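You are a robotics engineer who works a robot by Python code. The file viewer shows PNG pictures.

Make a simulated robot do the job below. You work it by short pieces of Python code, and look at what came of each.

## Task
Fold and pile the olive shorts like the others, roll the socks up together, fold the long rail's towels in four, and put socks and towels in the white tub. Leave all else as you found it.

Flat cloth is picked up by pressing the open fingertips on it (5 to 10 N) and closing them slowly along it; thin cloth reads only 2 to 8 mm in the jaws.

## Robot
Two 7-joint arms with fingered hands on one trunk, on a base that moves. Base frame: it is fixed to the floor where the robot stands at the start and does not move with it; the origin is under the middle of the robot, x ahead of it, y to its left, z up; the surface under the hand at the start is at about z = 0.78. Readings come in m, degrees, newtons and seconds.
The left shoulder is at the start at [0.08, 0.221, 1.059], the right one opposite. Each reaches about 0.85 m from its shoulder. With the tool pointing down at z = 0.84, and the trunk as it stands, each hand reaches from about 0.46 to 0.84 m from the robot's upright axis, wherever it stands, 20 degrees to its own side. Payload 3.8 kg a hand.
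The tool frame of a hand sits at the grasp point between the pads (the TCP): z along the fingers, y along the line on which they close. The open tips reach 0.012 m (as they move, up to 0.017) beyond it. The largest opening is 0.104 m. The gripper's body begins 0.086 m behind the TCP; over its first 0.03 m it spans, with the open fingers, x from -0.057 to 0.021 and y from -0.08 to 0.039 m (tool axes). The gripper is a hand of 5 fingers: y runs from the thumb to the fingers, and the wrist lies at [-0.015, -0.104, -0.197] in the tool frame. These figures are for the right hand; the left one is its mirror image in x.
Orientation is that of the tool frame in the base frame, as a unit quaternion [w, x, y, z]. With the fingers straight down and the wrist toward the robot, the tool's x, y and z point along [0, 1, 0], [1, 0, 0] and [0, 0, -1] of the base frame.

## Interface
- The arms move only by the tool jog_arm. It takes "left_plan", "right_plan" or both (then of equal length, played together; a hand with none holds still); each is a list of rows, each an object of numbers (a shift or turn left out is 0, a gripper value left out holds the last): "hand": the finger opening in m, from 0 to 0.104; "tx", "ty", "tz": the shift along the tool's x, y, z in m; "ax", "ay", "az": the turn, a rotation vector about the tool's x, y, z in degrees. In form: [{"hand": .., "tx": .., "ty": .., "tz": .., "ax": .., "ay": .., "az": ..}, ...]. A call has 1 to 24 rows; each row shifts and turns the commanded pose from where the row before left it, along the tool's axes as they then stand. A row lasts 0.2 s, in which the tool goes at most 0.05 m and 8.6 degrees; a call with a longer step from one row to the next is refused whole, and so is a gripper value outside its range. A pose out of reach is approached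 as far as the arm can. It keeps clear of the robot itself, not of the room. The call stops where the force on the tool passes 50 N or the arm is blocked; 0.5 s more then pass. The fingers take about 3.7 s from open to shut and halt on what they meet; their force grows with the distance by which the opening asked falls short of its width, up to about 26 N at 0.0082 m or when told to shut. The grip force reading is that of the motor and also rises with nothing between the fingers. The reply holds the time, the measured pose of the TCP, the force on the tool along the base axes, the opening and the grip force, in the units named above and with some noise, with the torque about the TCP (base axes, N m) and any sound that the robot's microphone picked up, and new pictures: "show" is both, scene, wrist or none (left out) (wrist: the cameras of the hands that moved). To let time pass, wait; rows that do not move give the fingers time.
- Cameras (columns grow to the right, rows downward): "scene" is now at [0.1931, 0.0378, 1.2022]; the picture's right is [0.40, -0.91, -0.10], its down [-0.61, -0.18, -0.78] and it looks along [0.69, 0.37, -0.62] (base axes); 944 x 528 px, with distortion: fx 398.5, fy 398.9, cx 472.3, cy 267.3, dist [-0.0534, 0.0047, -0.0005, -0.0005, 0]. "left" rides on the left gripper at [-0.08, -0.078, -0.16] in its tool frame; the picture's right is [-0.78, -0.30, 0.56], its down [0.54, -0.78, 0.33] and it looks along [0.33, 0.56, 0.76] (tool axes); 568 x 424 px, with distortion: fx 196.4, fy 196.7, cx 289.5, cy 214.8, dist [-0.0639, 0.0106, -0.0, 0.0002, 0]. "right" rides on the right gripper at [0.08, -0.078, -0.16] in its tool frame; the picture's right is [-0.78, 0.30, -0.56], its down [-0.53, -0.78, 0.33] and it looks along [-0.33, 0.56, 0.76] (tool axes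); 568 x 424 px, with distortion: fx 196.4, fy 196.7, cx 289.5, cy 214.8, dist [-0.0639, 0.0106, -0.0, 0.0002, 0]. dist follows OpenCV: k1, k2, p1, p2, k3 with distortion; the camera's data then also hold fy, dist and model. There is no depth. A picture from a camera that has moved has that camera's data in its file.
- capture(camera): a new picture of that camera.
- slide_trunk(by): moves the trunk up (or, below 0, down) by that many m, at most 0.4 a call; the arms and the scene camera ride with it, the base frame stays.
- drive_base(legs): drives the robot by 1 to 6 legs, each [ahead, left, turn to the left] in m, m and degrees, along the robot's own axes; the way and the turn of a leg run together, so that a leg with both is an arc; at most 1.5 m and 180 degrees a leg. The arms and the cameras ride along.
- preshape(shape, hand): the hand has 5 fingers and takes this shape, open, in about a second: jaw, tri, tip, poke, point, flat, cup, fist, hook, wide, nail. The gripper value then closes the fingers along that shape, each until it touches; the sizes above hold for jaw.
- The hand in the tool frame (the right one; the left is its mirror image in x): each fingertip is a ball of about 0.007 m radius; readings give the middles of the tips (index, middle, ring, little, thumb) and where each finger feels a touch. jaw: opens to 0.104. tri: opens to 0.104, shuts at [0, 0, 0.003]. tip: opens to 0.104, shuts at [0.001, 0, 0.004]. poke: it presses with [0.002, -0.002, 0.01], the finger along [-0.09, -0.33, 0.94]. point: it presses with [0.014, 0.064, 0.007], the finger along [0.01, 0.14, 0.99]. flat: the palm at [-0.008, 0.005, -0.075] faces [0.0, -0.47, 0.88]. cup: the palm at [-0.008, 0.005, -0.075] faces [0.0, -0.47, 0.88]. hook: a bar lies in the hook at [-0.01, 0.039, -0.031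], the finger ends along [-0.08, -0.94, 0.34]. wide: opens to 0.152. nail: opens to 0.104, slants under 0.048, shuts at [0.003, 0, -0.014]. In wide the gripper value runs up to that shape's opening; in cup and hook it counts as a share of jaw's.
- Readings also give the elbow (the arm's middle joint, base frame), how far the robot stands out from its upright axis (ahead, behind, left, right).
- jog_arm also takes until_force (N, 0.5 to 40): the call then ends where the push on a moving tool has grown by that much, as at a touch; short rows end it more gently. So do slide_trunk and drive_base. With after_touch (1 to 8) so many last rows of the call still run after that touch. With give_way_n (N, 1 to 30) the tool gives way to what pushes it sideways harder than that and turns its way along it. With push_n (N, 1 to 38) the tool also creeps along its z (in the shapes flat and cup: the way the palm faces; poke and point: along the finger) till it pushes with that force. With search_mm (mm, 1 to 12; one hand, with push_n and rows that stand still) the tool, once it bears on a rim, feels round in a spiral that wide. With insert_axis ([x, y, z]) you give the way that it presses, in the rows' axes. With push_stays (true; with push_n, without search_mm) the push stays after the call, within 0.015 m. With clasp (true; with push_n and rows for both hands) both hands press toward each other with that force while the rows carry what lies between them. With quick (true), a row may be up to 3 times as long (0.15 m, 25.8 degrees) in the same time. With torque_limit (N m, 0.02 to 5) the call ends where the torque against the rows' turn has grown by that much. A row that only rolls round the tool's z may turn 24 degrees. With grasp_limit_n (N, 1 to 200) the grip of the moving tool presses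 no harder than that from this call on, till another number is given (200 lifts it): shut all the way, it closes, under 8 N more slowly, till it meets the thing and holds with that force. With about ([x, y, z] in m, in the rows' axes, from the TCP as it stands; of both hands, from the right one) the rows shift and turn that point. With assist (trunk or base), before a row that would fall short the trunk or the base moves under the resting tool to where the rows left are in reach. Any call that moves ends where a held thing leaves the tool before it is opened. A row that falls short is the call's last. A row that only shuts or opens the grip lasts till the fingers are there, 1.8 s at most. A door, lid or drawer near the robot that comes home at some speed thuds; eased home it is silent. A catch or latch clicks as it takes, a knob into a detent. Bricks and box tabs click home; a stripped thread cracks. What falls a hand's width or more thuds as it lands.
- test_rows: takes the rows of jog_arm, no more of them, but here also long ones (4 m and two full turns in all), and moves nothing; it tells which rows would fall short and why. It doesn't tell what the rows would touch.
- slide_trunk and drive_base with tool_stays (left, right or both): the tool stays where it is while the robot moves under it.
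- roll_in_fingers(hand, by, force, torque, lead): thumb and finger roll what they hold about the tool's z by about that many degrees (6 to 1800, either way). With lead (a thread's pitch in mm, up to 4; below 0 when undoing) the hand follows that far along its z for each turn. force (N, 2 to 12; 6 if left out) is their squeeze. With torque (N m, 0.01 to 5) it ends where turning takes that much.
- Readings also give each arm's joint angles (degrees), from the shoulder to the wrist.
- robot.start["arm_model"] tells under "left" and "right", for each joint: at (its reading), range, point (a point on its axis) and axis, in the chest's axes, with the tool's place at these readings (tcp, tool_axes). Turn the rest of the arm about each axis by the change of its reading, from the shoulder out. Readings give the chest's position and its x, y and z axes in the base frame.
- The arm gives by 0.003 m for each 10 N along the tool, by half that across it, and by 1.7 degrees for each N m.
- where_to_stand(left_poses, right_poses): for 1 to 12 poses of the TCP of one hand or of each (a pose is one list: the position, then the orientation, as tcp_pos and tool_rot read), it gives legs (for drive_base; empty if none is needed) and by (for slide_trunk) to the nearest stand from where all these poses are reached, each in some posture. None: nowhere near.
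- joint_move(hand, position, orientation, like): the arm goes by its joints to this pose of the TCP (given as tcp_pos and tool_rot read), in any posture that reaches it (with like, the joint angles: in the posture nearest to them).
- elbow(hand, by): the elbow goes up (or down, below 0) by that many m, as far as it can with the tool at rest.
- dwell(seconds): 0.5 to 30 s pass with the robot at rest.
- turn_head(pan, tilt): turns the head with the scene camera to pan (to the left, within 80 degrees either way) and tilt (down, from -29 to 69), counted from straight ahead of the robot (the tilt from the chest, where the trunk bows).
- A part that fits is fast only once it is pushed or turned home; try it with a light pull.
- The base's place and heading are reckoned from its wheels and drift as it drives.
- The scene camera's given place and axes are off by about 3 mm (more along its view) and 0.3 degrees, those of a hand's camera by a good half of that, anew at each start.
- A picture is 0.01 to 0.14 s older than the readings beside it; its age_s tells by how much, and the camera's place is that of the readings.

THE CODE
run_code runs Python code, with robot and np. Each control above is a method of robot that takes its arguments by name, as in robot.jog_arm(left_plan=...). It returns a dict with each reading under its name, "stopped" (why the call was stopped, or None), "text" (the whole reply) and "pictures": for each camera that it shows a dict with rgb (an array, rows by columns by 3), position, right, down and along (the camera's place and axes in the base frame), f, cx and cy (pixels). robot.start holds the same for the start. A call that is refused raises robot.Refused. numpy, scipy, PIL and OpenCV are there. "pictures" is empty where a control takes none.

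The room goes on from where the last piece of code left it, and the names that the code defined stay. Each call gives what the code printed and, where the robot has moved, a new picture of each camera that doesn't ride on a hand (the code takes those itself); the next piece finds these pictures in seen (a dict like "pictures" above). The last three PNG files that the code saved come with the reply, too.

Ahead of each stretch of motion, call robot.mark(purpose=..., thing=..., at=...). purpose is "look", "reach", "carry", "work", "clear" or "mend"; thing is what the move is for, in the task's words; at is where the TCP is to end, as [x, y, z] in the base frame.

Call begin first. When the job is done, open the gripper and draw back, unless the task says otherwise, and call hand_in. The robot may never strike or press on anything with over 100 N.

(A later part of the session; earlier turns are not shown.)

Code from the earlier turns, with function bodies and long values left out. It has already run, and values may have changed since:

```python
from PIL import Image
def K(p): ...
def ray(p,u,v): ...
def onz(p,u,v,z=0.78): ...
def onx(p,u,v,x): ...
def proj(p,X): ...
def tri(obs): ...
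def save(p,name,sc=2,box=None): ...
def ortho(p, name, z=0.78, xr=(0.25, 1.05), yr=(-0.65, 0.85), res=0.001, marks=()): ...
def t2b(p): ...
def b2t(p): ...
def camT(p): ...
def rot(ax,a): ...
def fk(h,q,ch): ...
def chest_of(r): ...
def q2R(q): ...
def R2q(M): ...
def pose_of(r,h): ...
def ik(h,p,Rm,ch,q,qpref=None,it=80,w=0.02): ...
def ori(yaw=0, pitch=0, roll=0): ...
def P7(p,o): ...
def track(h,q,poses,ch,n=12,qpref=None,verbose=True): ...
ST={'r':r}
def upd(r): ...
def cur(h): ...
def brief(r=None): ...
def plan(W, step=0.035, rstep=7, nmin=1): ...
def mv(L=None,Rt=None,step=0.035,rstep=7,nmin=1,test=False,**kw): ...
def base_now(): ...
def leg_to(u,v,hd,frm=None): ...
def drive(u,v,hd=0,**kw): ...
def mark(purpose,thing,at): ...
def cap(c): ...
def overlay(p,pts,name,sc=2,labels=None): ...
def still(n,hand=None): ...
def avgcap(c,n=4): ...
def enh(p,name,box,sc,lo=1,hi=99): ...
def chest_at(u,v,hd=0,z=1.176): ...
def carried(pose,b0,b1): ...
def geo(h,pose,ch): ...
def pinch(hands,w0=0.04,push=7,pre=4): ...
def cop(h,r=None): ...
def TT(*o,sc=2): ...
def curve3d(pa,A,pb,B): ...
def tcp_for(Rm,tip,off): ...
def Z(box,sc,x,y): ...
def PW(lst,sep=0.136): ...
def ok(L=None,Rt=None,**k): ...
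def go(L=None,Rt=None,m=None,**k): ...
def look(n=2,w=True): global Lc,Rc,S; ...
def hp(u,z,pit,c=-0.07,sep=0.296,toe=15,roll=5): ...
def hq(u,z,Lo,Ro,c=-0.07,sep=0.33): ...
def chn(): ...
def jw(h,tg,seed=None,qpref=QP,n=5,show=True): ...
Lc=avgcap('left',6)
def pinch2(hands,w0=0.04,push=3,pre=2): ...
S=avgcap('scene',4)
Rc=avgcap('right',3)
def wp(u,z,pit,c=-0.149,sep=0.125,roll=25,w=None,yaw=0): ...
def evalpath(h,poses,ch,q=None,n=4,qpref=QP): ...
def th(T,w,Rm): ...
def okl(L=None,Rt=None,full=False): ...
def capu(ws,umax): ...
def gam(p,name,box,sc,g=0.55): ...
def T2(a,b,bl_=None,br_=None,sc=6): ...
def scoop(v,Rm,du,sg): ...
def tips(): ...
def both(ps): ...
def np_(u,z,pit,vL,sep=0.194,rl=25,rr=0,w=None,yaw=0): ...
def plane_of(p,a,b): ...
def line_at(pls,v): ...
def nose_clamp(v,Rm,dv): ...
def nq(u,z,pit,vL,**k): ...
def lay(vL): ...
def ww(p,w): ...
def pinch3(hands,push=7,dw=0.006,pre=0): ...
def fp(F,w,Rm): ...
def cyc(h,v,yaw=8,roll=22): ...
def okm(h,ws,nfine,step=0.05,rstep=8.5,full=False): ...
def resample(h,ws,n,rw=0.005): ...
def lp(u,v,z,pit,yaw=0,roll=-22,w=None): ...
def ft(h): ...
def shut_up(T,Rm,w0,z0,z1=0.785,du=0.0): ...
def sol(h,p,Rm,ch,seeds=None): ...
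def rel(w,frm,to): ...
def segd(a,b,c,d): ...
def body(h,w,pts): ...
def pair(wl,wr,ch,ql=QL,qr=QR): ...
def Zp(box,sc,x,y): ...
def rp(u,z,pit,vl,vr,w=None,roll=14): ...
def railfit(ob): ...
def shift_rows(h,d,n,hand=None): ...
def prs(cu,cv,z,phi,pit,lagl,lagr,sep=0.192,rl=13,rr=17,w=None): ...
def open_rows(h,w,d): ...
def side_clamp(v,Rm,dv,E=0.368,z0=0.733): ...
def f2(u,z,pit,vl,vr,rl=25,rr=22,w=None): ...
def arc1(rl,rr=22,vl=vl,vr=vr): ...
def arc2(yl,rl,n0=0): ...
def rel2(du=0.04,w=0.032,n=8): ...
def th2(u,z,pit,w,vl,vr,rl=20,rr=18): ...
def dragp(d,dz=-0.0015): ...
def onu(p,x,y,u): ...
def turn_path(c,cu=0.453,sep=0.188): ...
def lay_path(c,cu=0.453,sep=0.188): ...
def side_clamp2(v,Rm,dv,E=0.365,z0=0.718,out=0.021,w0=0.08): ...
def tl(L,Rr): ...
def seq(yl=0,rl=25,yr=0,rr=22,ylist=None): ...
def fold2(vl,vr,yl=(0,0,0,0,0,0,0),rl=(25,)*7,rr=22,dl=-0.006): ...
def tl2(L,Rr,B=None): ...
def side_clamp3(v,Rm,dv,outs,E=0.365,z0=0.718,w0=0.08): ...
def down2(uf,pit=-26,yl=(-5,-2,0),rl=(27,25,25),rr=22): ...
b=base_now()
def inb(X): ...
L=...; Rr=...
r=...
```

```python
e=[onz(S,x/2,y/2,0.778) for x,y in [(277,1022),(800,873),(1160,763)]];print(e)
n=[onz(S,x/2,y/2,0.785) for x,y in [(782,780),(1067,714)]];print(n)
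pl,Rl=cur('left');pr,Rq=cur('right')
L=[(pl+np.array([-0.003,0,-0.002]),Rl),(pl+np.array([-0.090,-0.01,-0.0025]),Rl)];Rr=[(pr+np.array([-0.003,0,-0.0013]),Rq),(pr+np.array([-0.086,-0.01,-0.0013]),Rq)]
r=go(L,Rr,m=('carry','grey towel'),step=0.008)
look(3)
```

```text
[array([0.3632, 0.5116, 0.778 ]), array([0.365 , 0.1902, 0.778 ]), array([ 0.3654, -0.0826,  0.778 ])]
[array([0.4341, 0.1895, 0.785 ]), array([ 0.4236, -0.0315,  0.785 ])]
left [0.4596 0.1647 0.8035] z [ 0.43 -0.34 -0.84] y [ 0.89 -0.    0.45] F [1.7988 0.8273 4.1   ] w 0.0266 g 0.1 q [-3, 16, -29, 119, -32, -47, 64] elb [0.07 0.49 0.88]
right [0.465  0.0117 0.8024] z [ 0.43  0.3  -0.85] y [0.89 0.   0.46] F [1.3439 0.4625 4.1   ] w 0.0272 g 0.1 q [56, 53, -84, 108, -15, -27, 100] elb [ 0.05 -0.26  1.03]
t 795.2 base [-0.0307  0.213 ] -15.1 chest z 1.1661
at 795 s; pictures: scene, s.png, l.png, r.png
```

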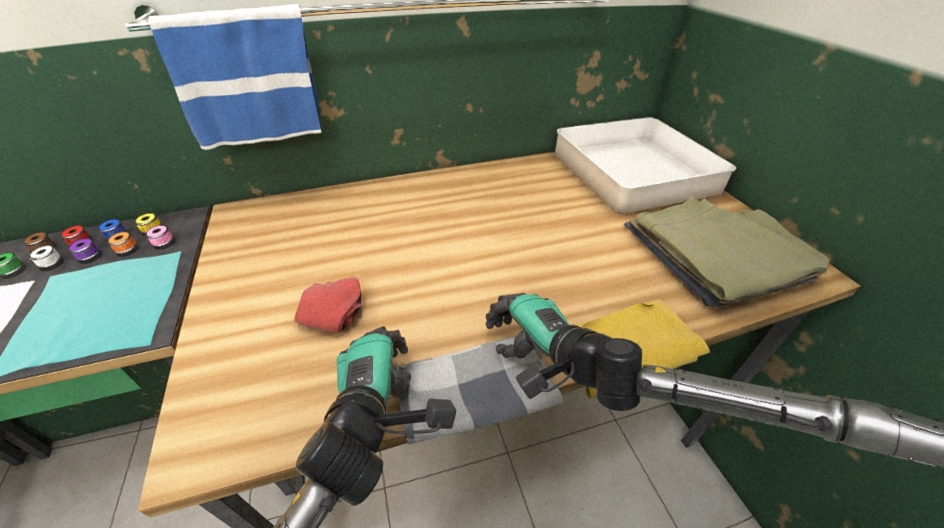

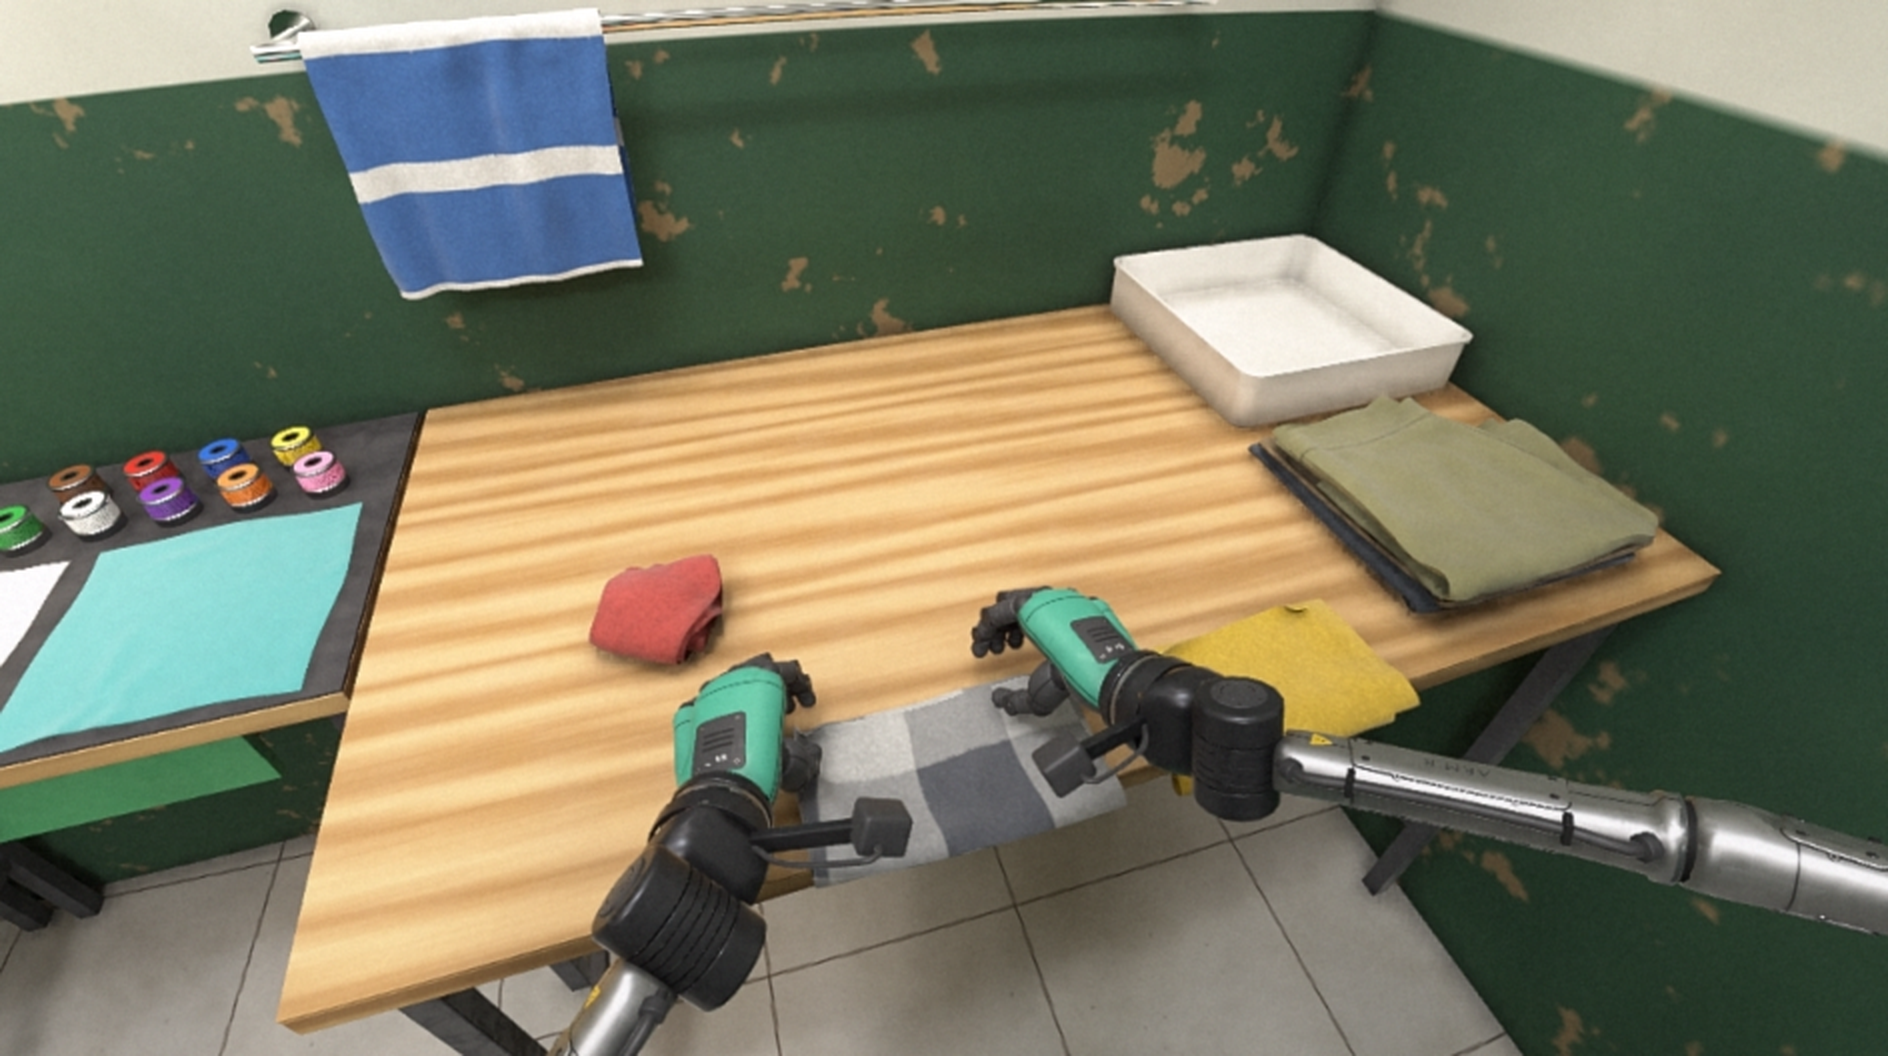

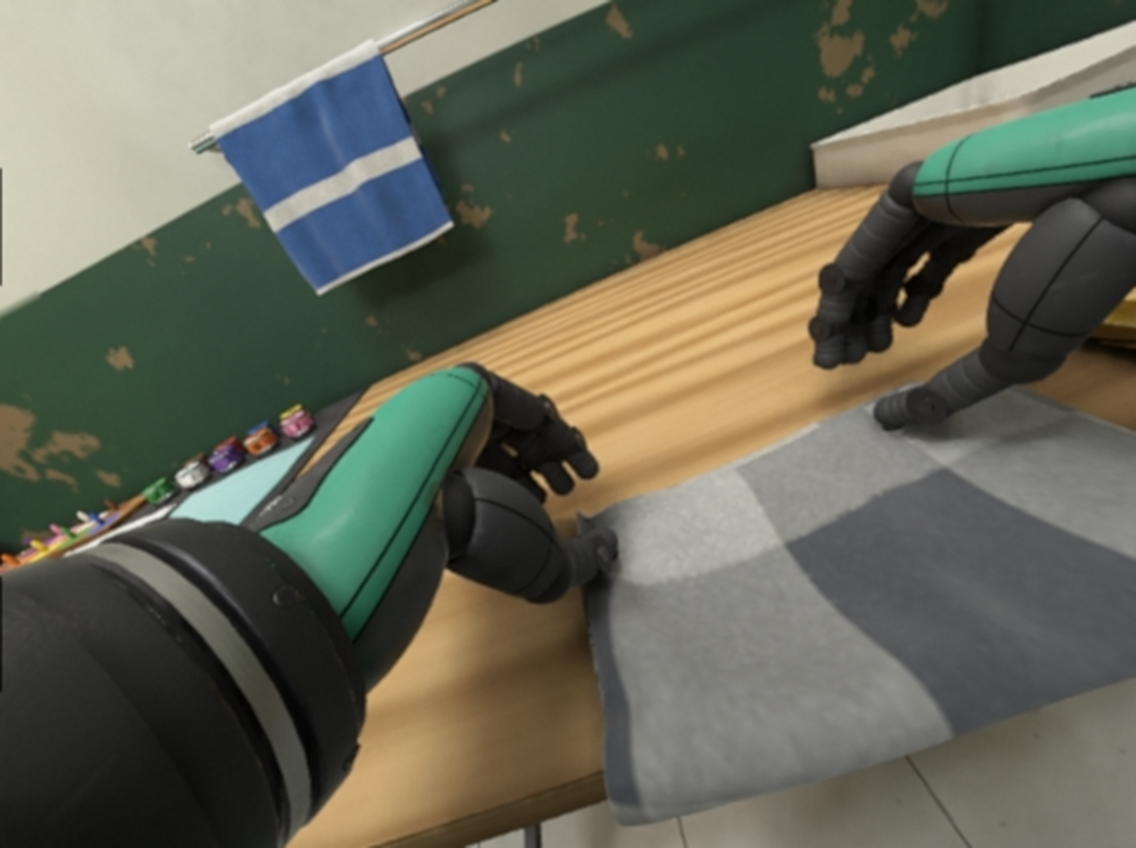

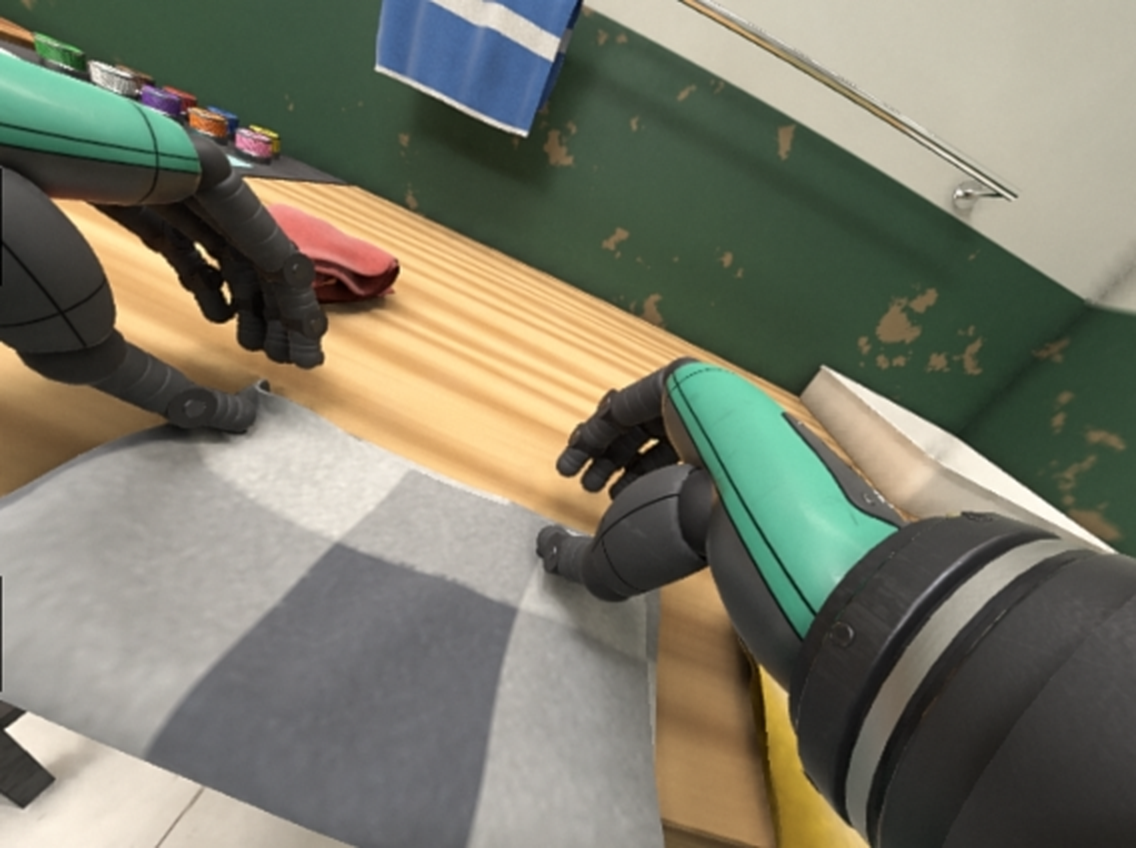

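```python
print([onz(S,x/2,y/2,0.783) for x,y in [(817,885),(1127,803)]])
S6=avgcap('scene',10);R6=avgcap('right',10);L6=avgcap('left',10)
gam(S6,'a.png',(270,0,350,150),9,0.5);gam(R6,'b.png',(230,0,320,90),12,0.5);gam(L6,'c.png',(150,10,250,130),9,0.5)
```

```text
[array([0.3508, 0.181 , 0.783 ]), array([ 0.3411, -0.0415,  0.783 ])]
at 795 s; pictures: a.png, b.png, c.png
```

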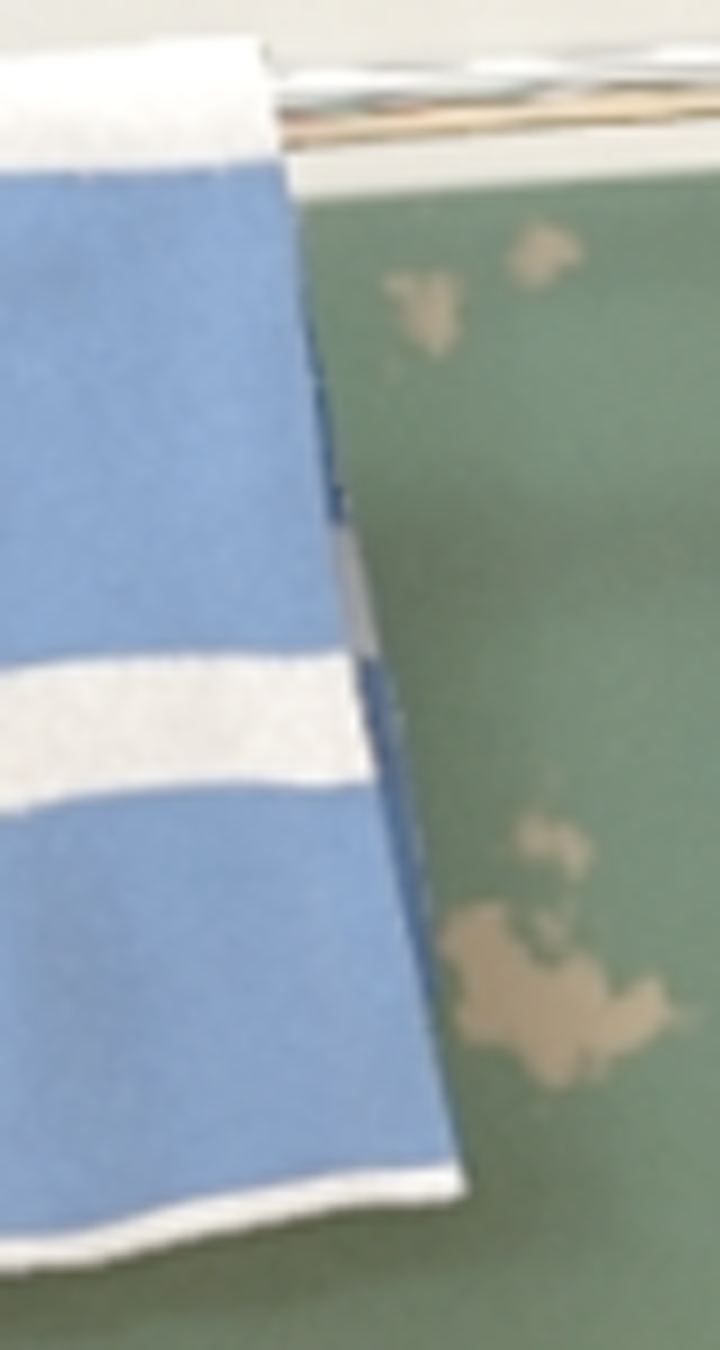

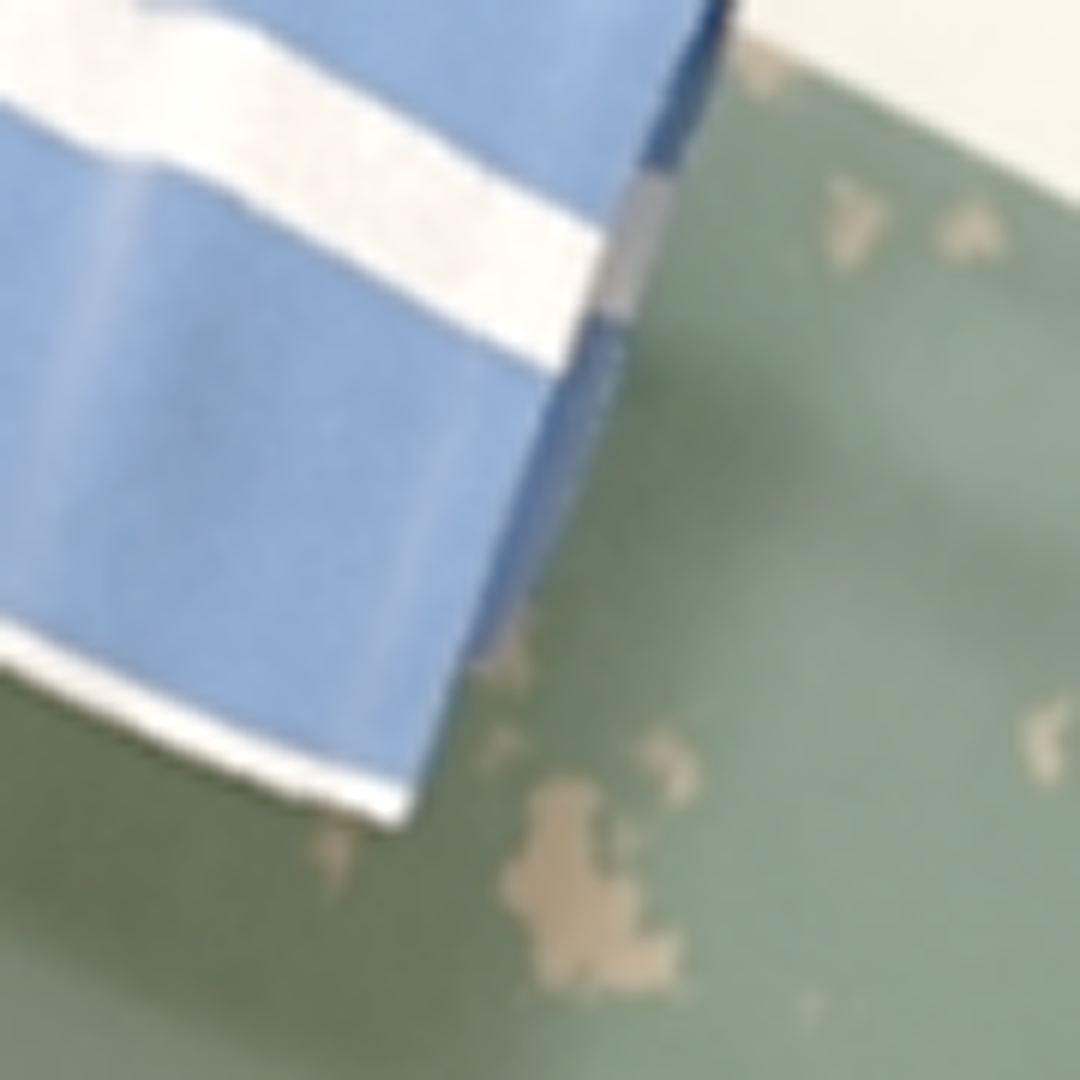

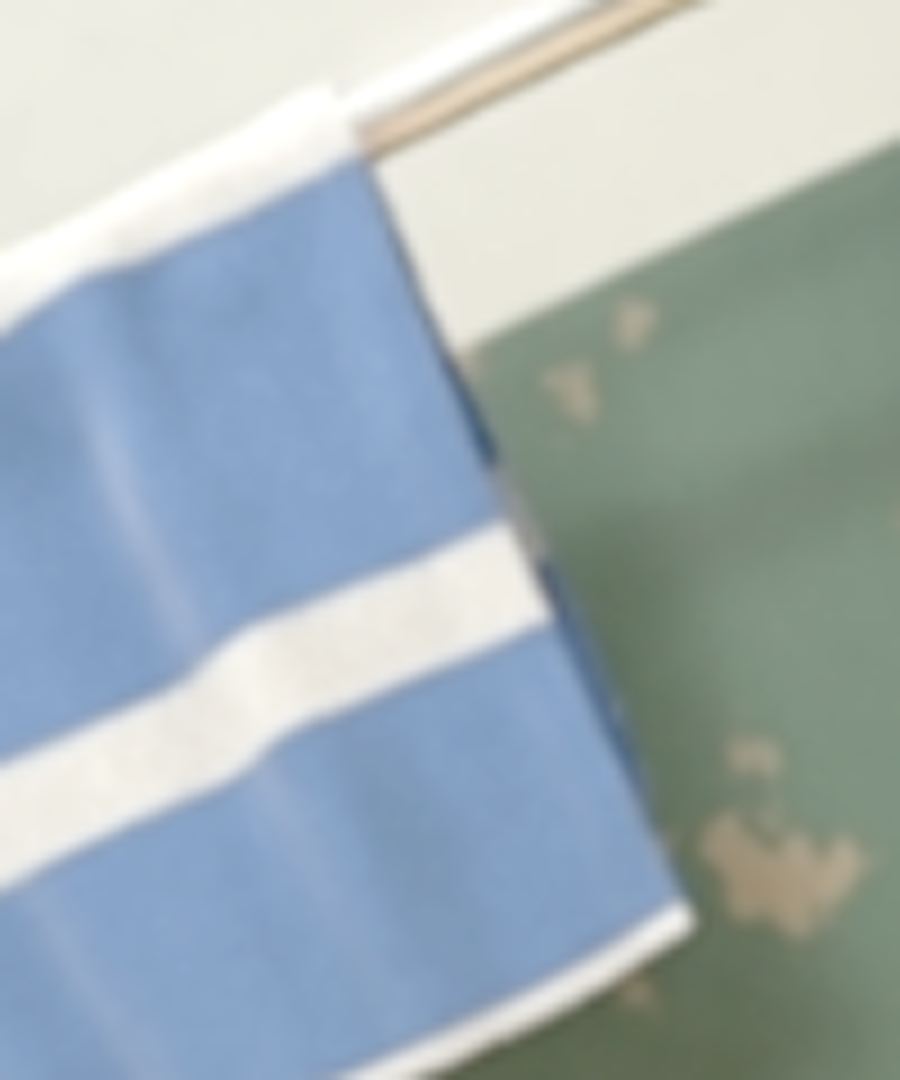

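```python
for x,y in [(299,36),(598,12),(403,297),(642,264)]: print(onu(S,x/2,y/2,0.974))
vl,vr=0.428,0.243
def rpy(u,z,pit,vl,vr,w=None,rl=14,rr=14,yl=0,yr=0): return lp(u,vl,z,pit,yl,-rl,w),lp(u,vr,z,pit,yr,rr,w)
for B,cz in [((0.19,0.10,10),1.167),((0.20,0.11,6),1.167),((0.21,0.12,5),1.167),((0.21,0.12,12),1.167),((0.19,0.10,10),1.11),((0.19,0.11,5),1.11)]:
  for rl,rr in [(14,14),(4,22)]:
    ch=chest_at(*B,cz);p=rpy(0.988,1.176,92,vl,vr,None,rl,rr)
    a=sol('left',*p[0],ch);b=sol('right',*p[1],ch)
    print(B,cz,rl,rr,np.round(a[0]).astype(int),round(a[1],4),np.round(b[0]).astype(int),round(b[1],4))
```

```text
[0.974  0.4533 1.1873]
[0.974  0.2131 1.1868]
[0.974  0.4615 0.9555]
[0.974  0.2266 0.9558]
(0.19, 0.1, 10) 1.167 14 14 [ 81  14 -48  22  25  45  31] 0.0152 [ 87   0 -89  34 -68 -54 141] 0.0
(0.19, 0.1, 10) 1.167 4 22 [ 78  10 -35  24  24  40  15] 0.0 [ 87   3 -88  36 -76 -50 152] 0.0
(0.2, 0.11, 6) 1.167 14 14 [ 69  14 -14  37 -11  38  39] 0.0 [ 87  -5 -90  32 -68 -54 143] 0.0
(0.2, 0.11, 6) 1.167 4 22 [ 66  19 -28  47  27  30   8] 0.0 [ 87  -1 -89  34 -77 -50 154] 0.0
(0.21, 0.12, 5) 1.167 14 14 [ 67  26 -37  47  26  34  23] 0.0 [ 86  -1 -88  40 -68 -55 139] 0.0
(0.21, 0.12, 5) 1.167 4 22 [ 61  20 -24  55  29  26   4] 0.0 [ 86   2 -87  42 -77 -50 150] 0.0
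(0.21, 0.12, 12) 1.167 14 14 [ 78  11 -44  26  22  43  29] 0.0 [ 82  14 -81  56 -68 -56 129] 0.0
(0.21, 0.12, 12) 1.167 4 22 [ 69   8 -26  40  18  32  12] 0.0 [  69   11  -52   57 -101  -37  139] 0.0
(0.19, 0.1, 10) 1.11 14 14 [ 84  19 -44  36  23  35  31] 0.0 [ 93   7 -80  51 -64 -51 126] 0.0
(0.19, 0.1, 10) 1.11 4 22 [ 75  14 -25  47  19  24  14] 0.0 [ 92  11 -78  53 -72 -45 137] 0.0
(0.19, 0.11, 5) 1.11 14 14 [ 75  26 -33  50  19  28  29] 0.0 [ 95  -1 -84  42 -65 -50 133] 0.0
(0.19, 0.11, 5) 1.11 4 22 [ 69  21 -23  58  29  20   5] 0.0 [ 95   2 -83  44 -73 -45 145] 0.0
at 795 s; pictures: none, as the robot has not moved
```

```python
def camfrom(h,tcp,Rm):
    ref=Rc if h=='right' else Lc;p0,R0=cur(h);p=dict(ref);M=Rm@R0.T
    p['position']=np.array(tcp)+M@(np.array(ref['position'])-p0)
    for k in('right','down','along'): p[k]=M@np.array(ref[k])
    return p
def inb2(X,b): return rot([0,0,1],-np.radians(b[2]))@(X-np.array([b[0],b[1],0]))
sets=[(camfrom('right',(0.3898,0.0211,0.8874),ori(0,5,22)),(-0.0941,0.2181,-15.1),[(30,848),(70,810),(120,772),(165,745),(250,740),(290,765),(335,805),(378,848)]),
(camfrom('left',(0.3852,0.1652,0.8883),ori(-9,5,-28)),(-0.0941,0.2181,-15.1),[(668,848),(720,833),(780,820),(850,822),(900,848)]),
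(camfrom('right',(0.5169,0.0214,0.8089),ori(0,-26,22)),(-0.0306,0.213,-15.1),[(225,675),(215,760),(487,775),(450,812),(385,848)]),
(camfrom('left',(0.5131,0.1652,0.8085),ori(0,-26,-25)),(-0.0306,0.213,-15.1),[(806,718),(805,770),(790,805),(542,818),(560,848)])]
for z in (0.15,0.25):
    print(z)
    for p,bb,px in sets: print([np.round(inb2(onz(p,x/2,y/2,z),bb)[:2],2).tolist() for x,y in px])
print(onz(S,1375/2,893/2,0.0))
gam(S,'a.png',(150,430,400,528),6,0.5)
```

```text
0.15
[[-0.01, 0.31], [0.02, 0.31], [0.08, 0.3], [0.13, 0.28], [0.2, 0.18], [0.21, 0.1], [0.21, 0.0], [0.21, -0.09]]
[[0.22, 0.09], [0.22, 0.0], [0.22, -0.1], [0.19, -0.2], [0.15, -0.26]]
[[-0.15, 0.26], [-0.29, 0.17], [0.01, -0.29], [-0.09, -0.27], [-0.22, -0.21]]
[[0.02, -0.31], [-0.08, -0.29], [-0.14, -0.25], [-0.13, 0.25], [-0.19, 0.22]]
0.25
[[0.03, 0.26], [0.07, 0.27], [0.11, 0.26], [0.16, 0.24], [0.22, 0.15], [0.23, 0.08], [0.24, -0.01], [0.23, -0.09]]
[[0.23, 0.09], [0.24, 0.01], [0.23, -0.08], [0.21, -0.17], [0.18, -0.22]]
[[-0.06, 0.23], [-0.19, 0.15], [0.08, -0.26], [-0.01, -0.24], [-0.13, -0.19]]
[[0.08, -0.26], [-0.01, -0.25], [-0.06, -0.21], [-0.05, 0.23], [-0.1, 0.21]]
[ 0.4125 -0.6876  0.    ]
at 795 s; pictures: a.png
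```

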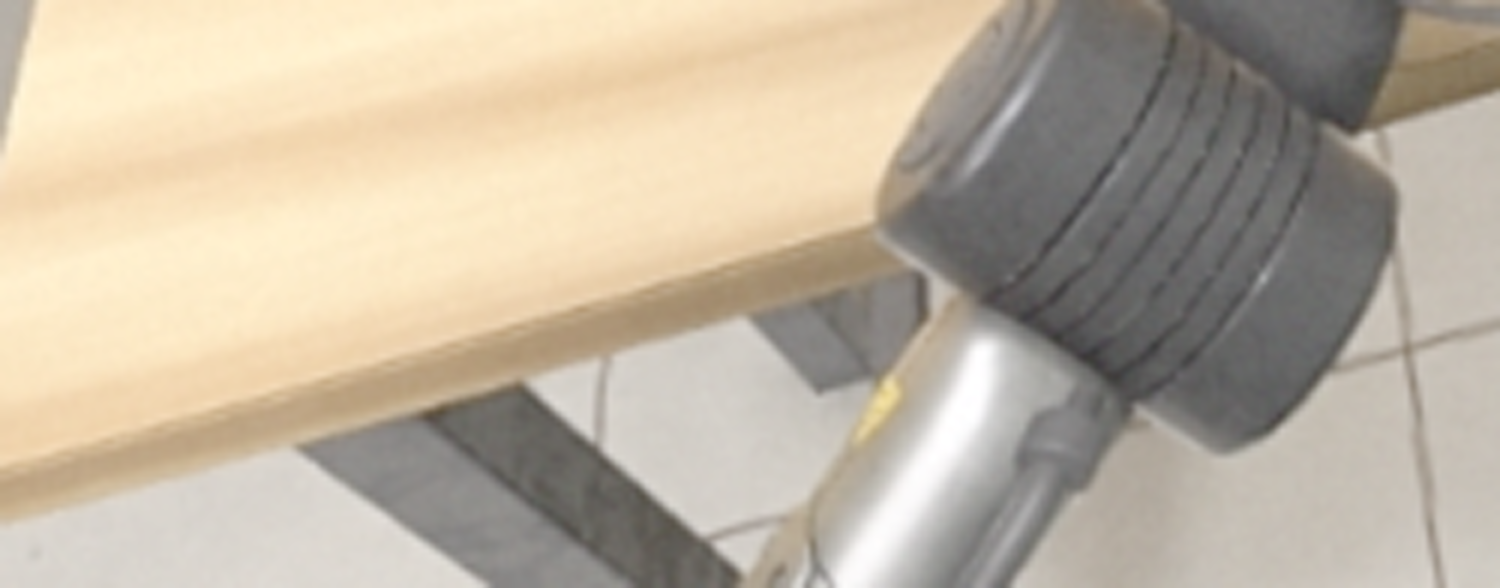

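```python
vl,vr=0.426,0.243
B1=(0.195,0.14,3);B0=base_now()
rl_,rr_=8,19
pre=rpy(0.91,1.176,92,vl,vr,0.044,rl_,rr_);fin=rpy(0.99,1.176,92,vl,vr,0.044,rl_,rr_)
pl,Rl=cur('left');pr,Rq=cur('right')
pl2=pl+np.array([-0.011,0,0]);pr2=pr+np.array([-0.002,0,0])
a,b_=rel(pre[0],B1,B0),rel(pre[1],B1,B0);print(a[0],b_[0])
L=[(pl2,Rl),(pl2+np.array([0.002,0,0.03]),Rl),((0.53,0.205,0.94),ori(-4,45,-15),0.044),((0.64,0.245,1.08),ori(-11,72,-11),0.044),a]
Rr=[(pr2,Rq),(pr2+np.array([0.002,0,0.03]),Rq),((0.52,0.035,0.94),ori(-4,45,18),0.044),((0.60,0.065,1.08),ori(-11,72,19),0.044),b_]
print(tl2(L+[rel(fin[0],B1,B0)],Rr+[rel(fin[1],B1,B0)]))
```

```text
[0.7378 0.2627 1.176 ] [0.6809 0.0888 1.176 ]
every row is in reach
at 795 s; pictures: scene
```

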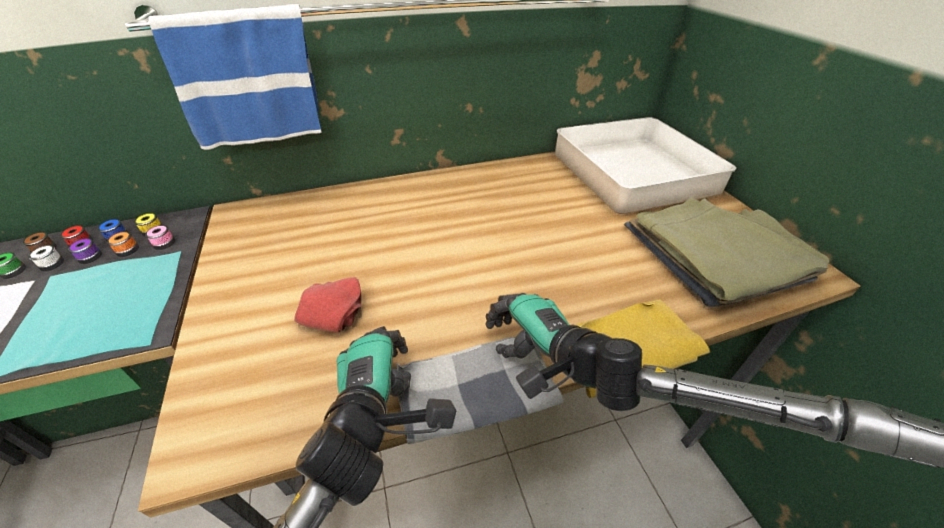

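```python
r=go(L[:1],Rr[:1],m=('carry','grey towel'),step=0.006)
r=go(L[1:],Rr[1:],m=('reach','blue towel'),step=0.04,rstep=7)
look(1,w=False)
import shutil;shutil.copy('s.png','s0.png')
if r and not r['stopped'] and r['left_elbow'][2]>0.92 and r['right_elbow'][2]>0.92:
    mark('reach','blue towel',(0.91,0.426,1.176))
    r=drive(*B1);print(r['stopped']);brief()
    look(3)
```

```text
left [0.4482 0.1643 0.8037] z [ 0.43 -0.34 -0.84] y [ 0.89 -0.    0.45] F [1.9169 0.5704 4.5   ] w 0.0266 g 0.1 q [-4, 16, -30, 120, -34, -47, 65] elb [0.06 0.49 0.88]
right [0.4628 0.0107 0.8025] z [ 0.43  0.3  -0.85] y [0.89 0.   0.45] F [1.3092 0.3687 4.5   ] w 0.0274 g 0.0 q [56, 54, -84, 108, -15, -27, 100] elb [ 0.05 -0.26  1.03]
t 796.1 base [-0.0307  0.213 ] -15.1 chest z 1.1668
left [0.7373 0.2641 1.1732] z [ 0.9  -0.44  0.03] y [-0.03  0.01  1.  ] F [ 0.7427  1.4312 -0.5   ] w 0.044 g 0.1 q [42, 6, 6, 81, -44, 20, 56] elb [0.27 0.4  0.94]
right [0.68   0.0878 1.173 ] z [1.   0.02 0.04] y [-0.04  0.01  1.  ] F [-0.4933  0.3957 -1.5   ] w 0.0437 g 0.0 q [72, 12, -69, 69, -80, -47, 127] elb [ 0.21 -0.11  1.05]
t 799.8 base [-0.0306  0.213 ] -15.1 chest z 1.1664
None
left [0.9108 0.4229 1.1727] z [ 0.99 -0.14  0.03] y [-0.03  0.    1.  ] F [ 0.3675  1.57   -0.6   ] w 0.044 g 0.1 q [42, 6, 6, 81, -44, 20, 56] elb [0.42 0.41 0.94]
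right [0.9104 0.2375 1.172 ] z [0.95 0.32 0.04] y [-0.04 -0.    1.  ] F [-0.424   0.5833 -1.2   ] w 0.0437 g 0.1 q [72, 12, -69, 69, -80, -47, 127] elb [ 0.52 -0.09  1.05]
t 802.8 base [0.1973 0.1414] 2.9 chest z 1.1663
at 803 s; pictures: scene, s.png, l.png, r.png
```

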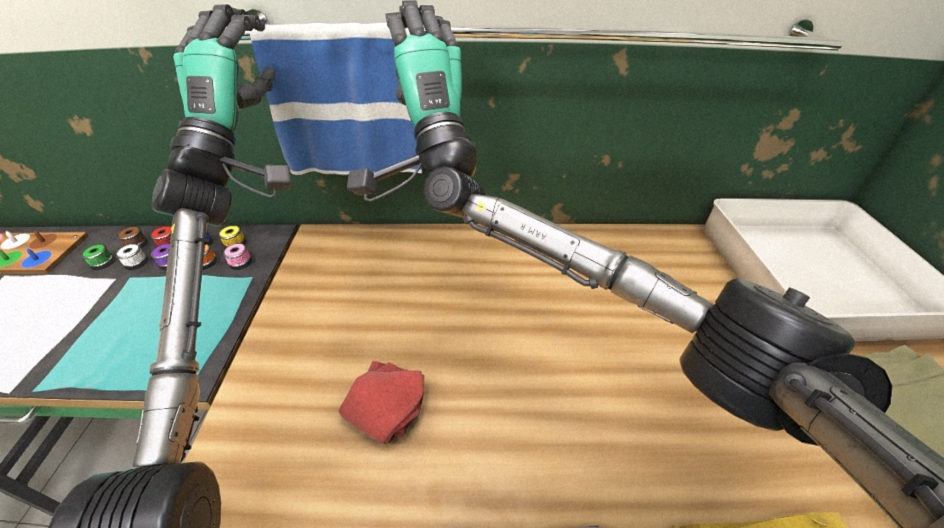

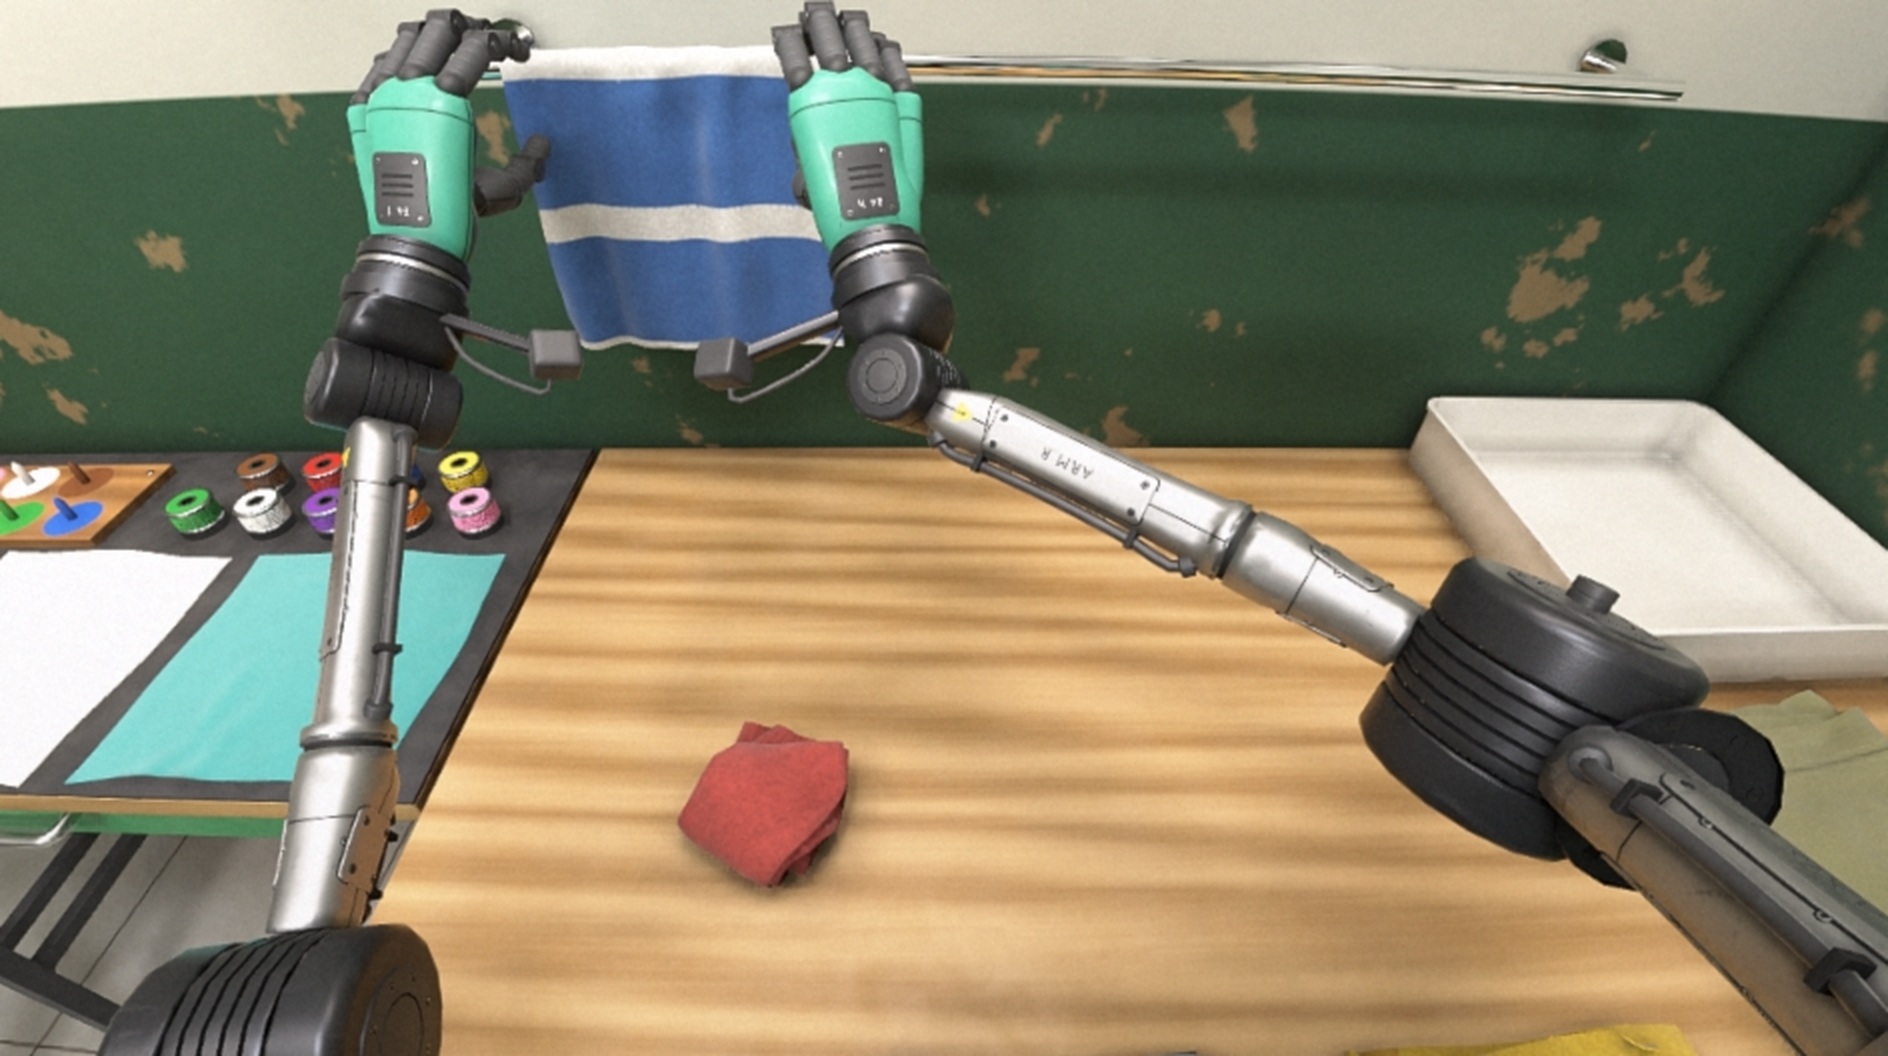

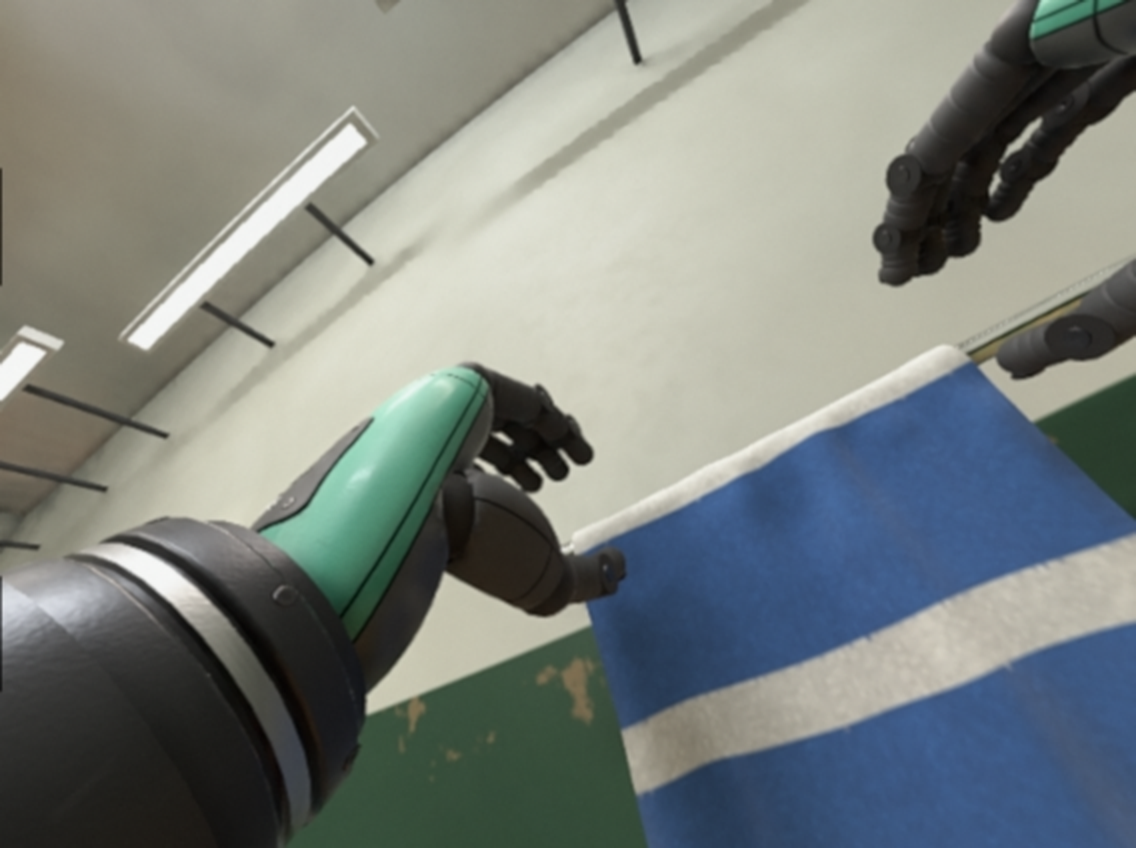

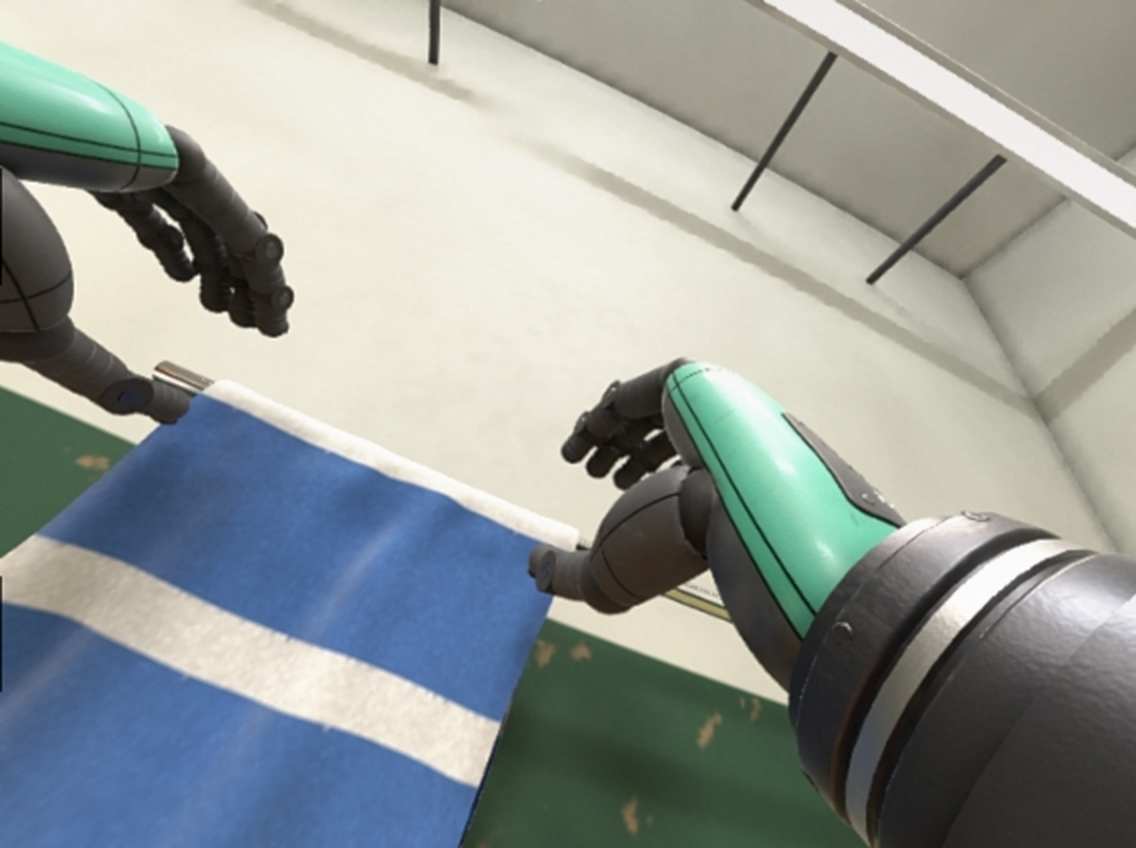

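```python
TT((Lc,580,556),(Rc,202,394),(S,503,82))
TT((Lc,622,730),(Rc,37,535),(S,539,209))
TT((Lc,575,535),(Rc,216,380))
TT((Lc,950,345),(Rc,578,528))
TT((Lc,815,432),(Rc,445,495))
for x,y in [(974,362)]: print(onu(Lc,x/2,y/2,0.973))
print(onu(Rc,502/2,722/2,0.975),onu(Rc,153/2,370/2,0.985))
railfit([(S,(1100/2,58/2),1),(S,(1100/2,86/2),-1),(Rc,(700/2,595/2),1),(Rc,(695/2,609/2),-1),(Lc,(1000/2,325/2),1),(Lc,(985/2,360/2),-1)])
Image.open('s0.png').crop((500,500,1600,1000)).save('a.png')
```

```text
[0.9665 0.4578 1.1691] [[-0.8, 1.1], [1.7, -0.6], [0.6, 0.5]]
   [0.97   0.4631 1.0769] [[1.0, 2.3], [2.9, -2.1], [-0.3, 0.2]]
   [0.9548 0.4503 1.1765] [[0.8, 1.5], [0.8, -1.6]]
   [0.972  0.2194 1.185 ] [[-0.5, -0.6], [-0.2, 0.6]]
   [0.9695 0.3038 1.1731] [[0.9, 1.3], [0.6, -1.3]]
[0.973  0.218  1.1701]
[0.975  0.2256 1.0755] [0.985  0.5108 1.1754]
[0.9744 1.173  0.0066] [-0.0024  0.0023  0.0041  0.0004 -0.0017 -0.0027]
at 803 s; pictures: a.png
```

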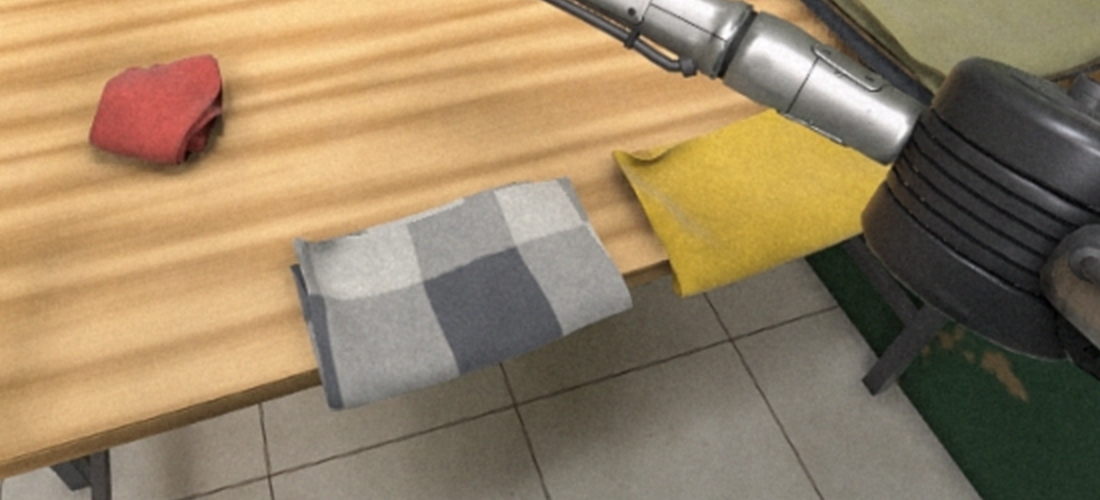

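```python
vl,vr=0.430,0.246
def rb(u,z,pit,w,d=0): return lp(u-0.003,vl+d,z,pit,0,-rl_,w),lp(u,vr-d,z,pit,0,rr_,w)
L,Rr=both([rb(0.95,1.176,92,0.040),rb(0.972,1.176,92,0.036),rb(0.988,1.176,92,0.032)])
r=go(L,Rr,m=('reach','blue towel'),step=0.008,until_force=6)
tips();look(2)
```

```text
left [0.9836 0.4298 1.1762] z [ 0.99 -0.14  0.04] y [-0.04  0.    1.  ] F [ 0.1452  1.5456 -0.4   ] w 0.0333 g 0.1 q [60, 3, 11, 52, -42, 31, 44] elb [0.48 0.4  1.01]
right [0.9872 0.2463 1.1762] z [0.94 0.33 0.04] y [-0.04 -0.    1.  ] F [-0.5974  0.1144 -1.5   ] w 0.0336 g 0.1 q [84, -7, -76, 27, -93, -46, 157] elb [0.53 0.   1.1 ]
t 806.6 base [0.1971 0.1415] 2.9 chest z 1.1664
left_fingertips: [[-0.0062, 0.0231, 0.004], [0.011, 0.0229, 0.0044], [0.0269, 0.0247, -0.0001], [0.0422, 0.0248, -0.0128], [-0.0001, -0.0235, 0.0032]]
right_fingertips: [[0.0058, 0.0221, 0.0042], [-0.0116, 0.023, 0.0039], [-0.0278, 0.0222, 0.0], [-0.0423, 0.0253, -0.012], [0.0, -0.0239, 0.003]]
at 808 s; pictures: scene, s.png, l.png, r.png
```

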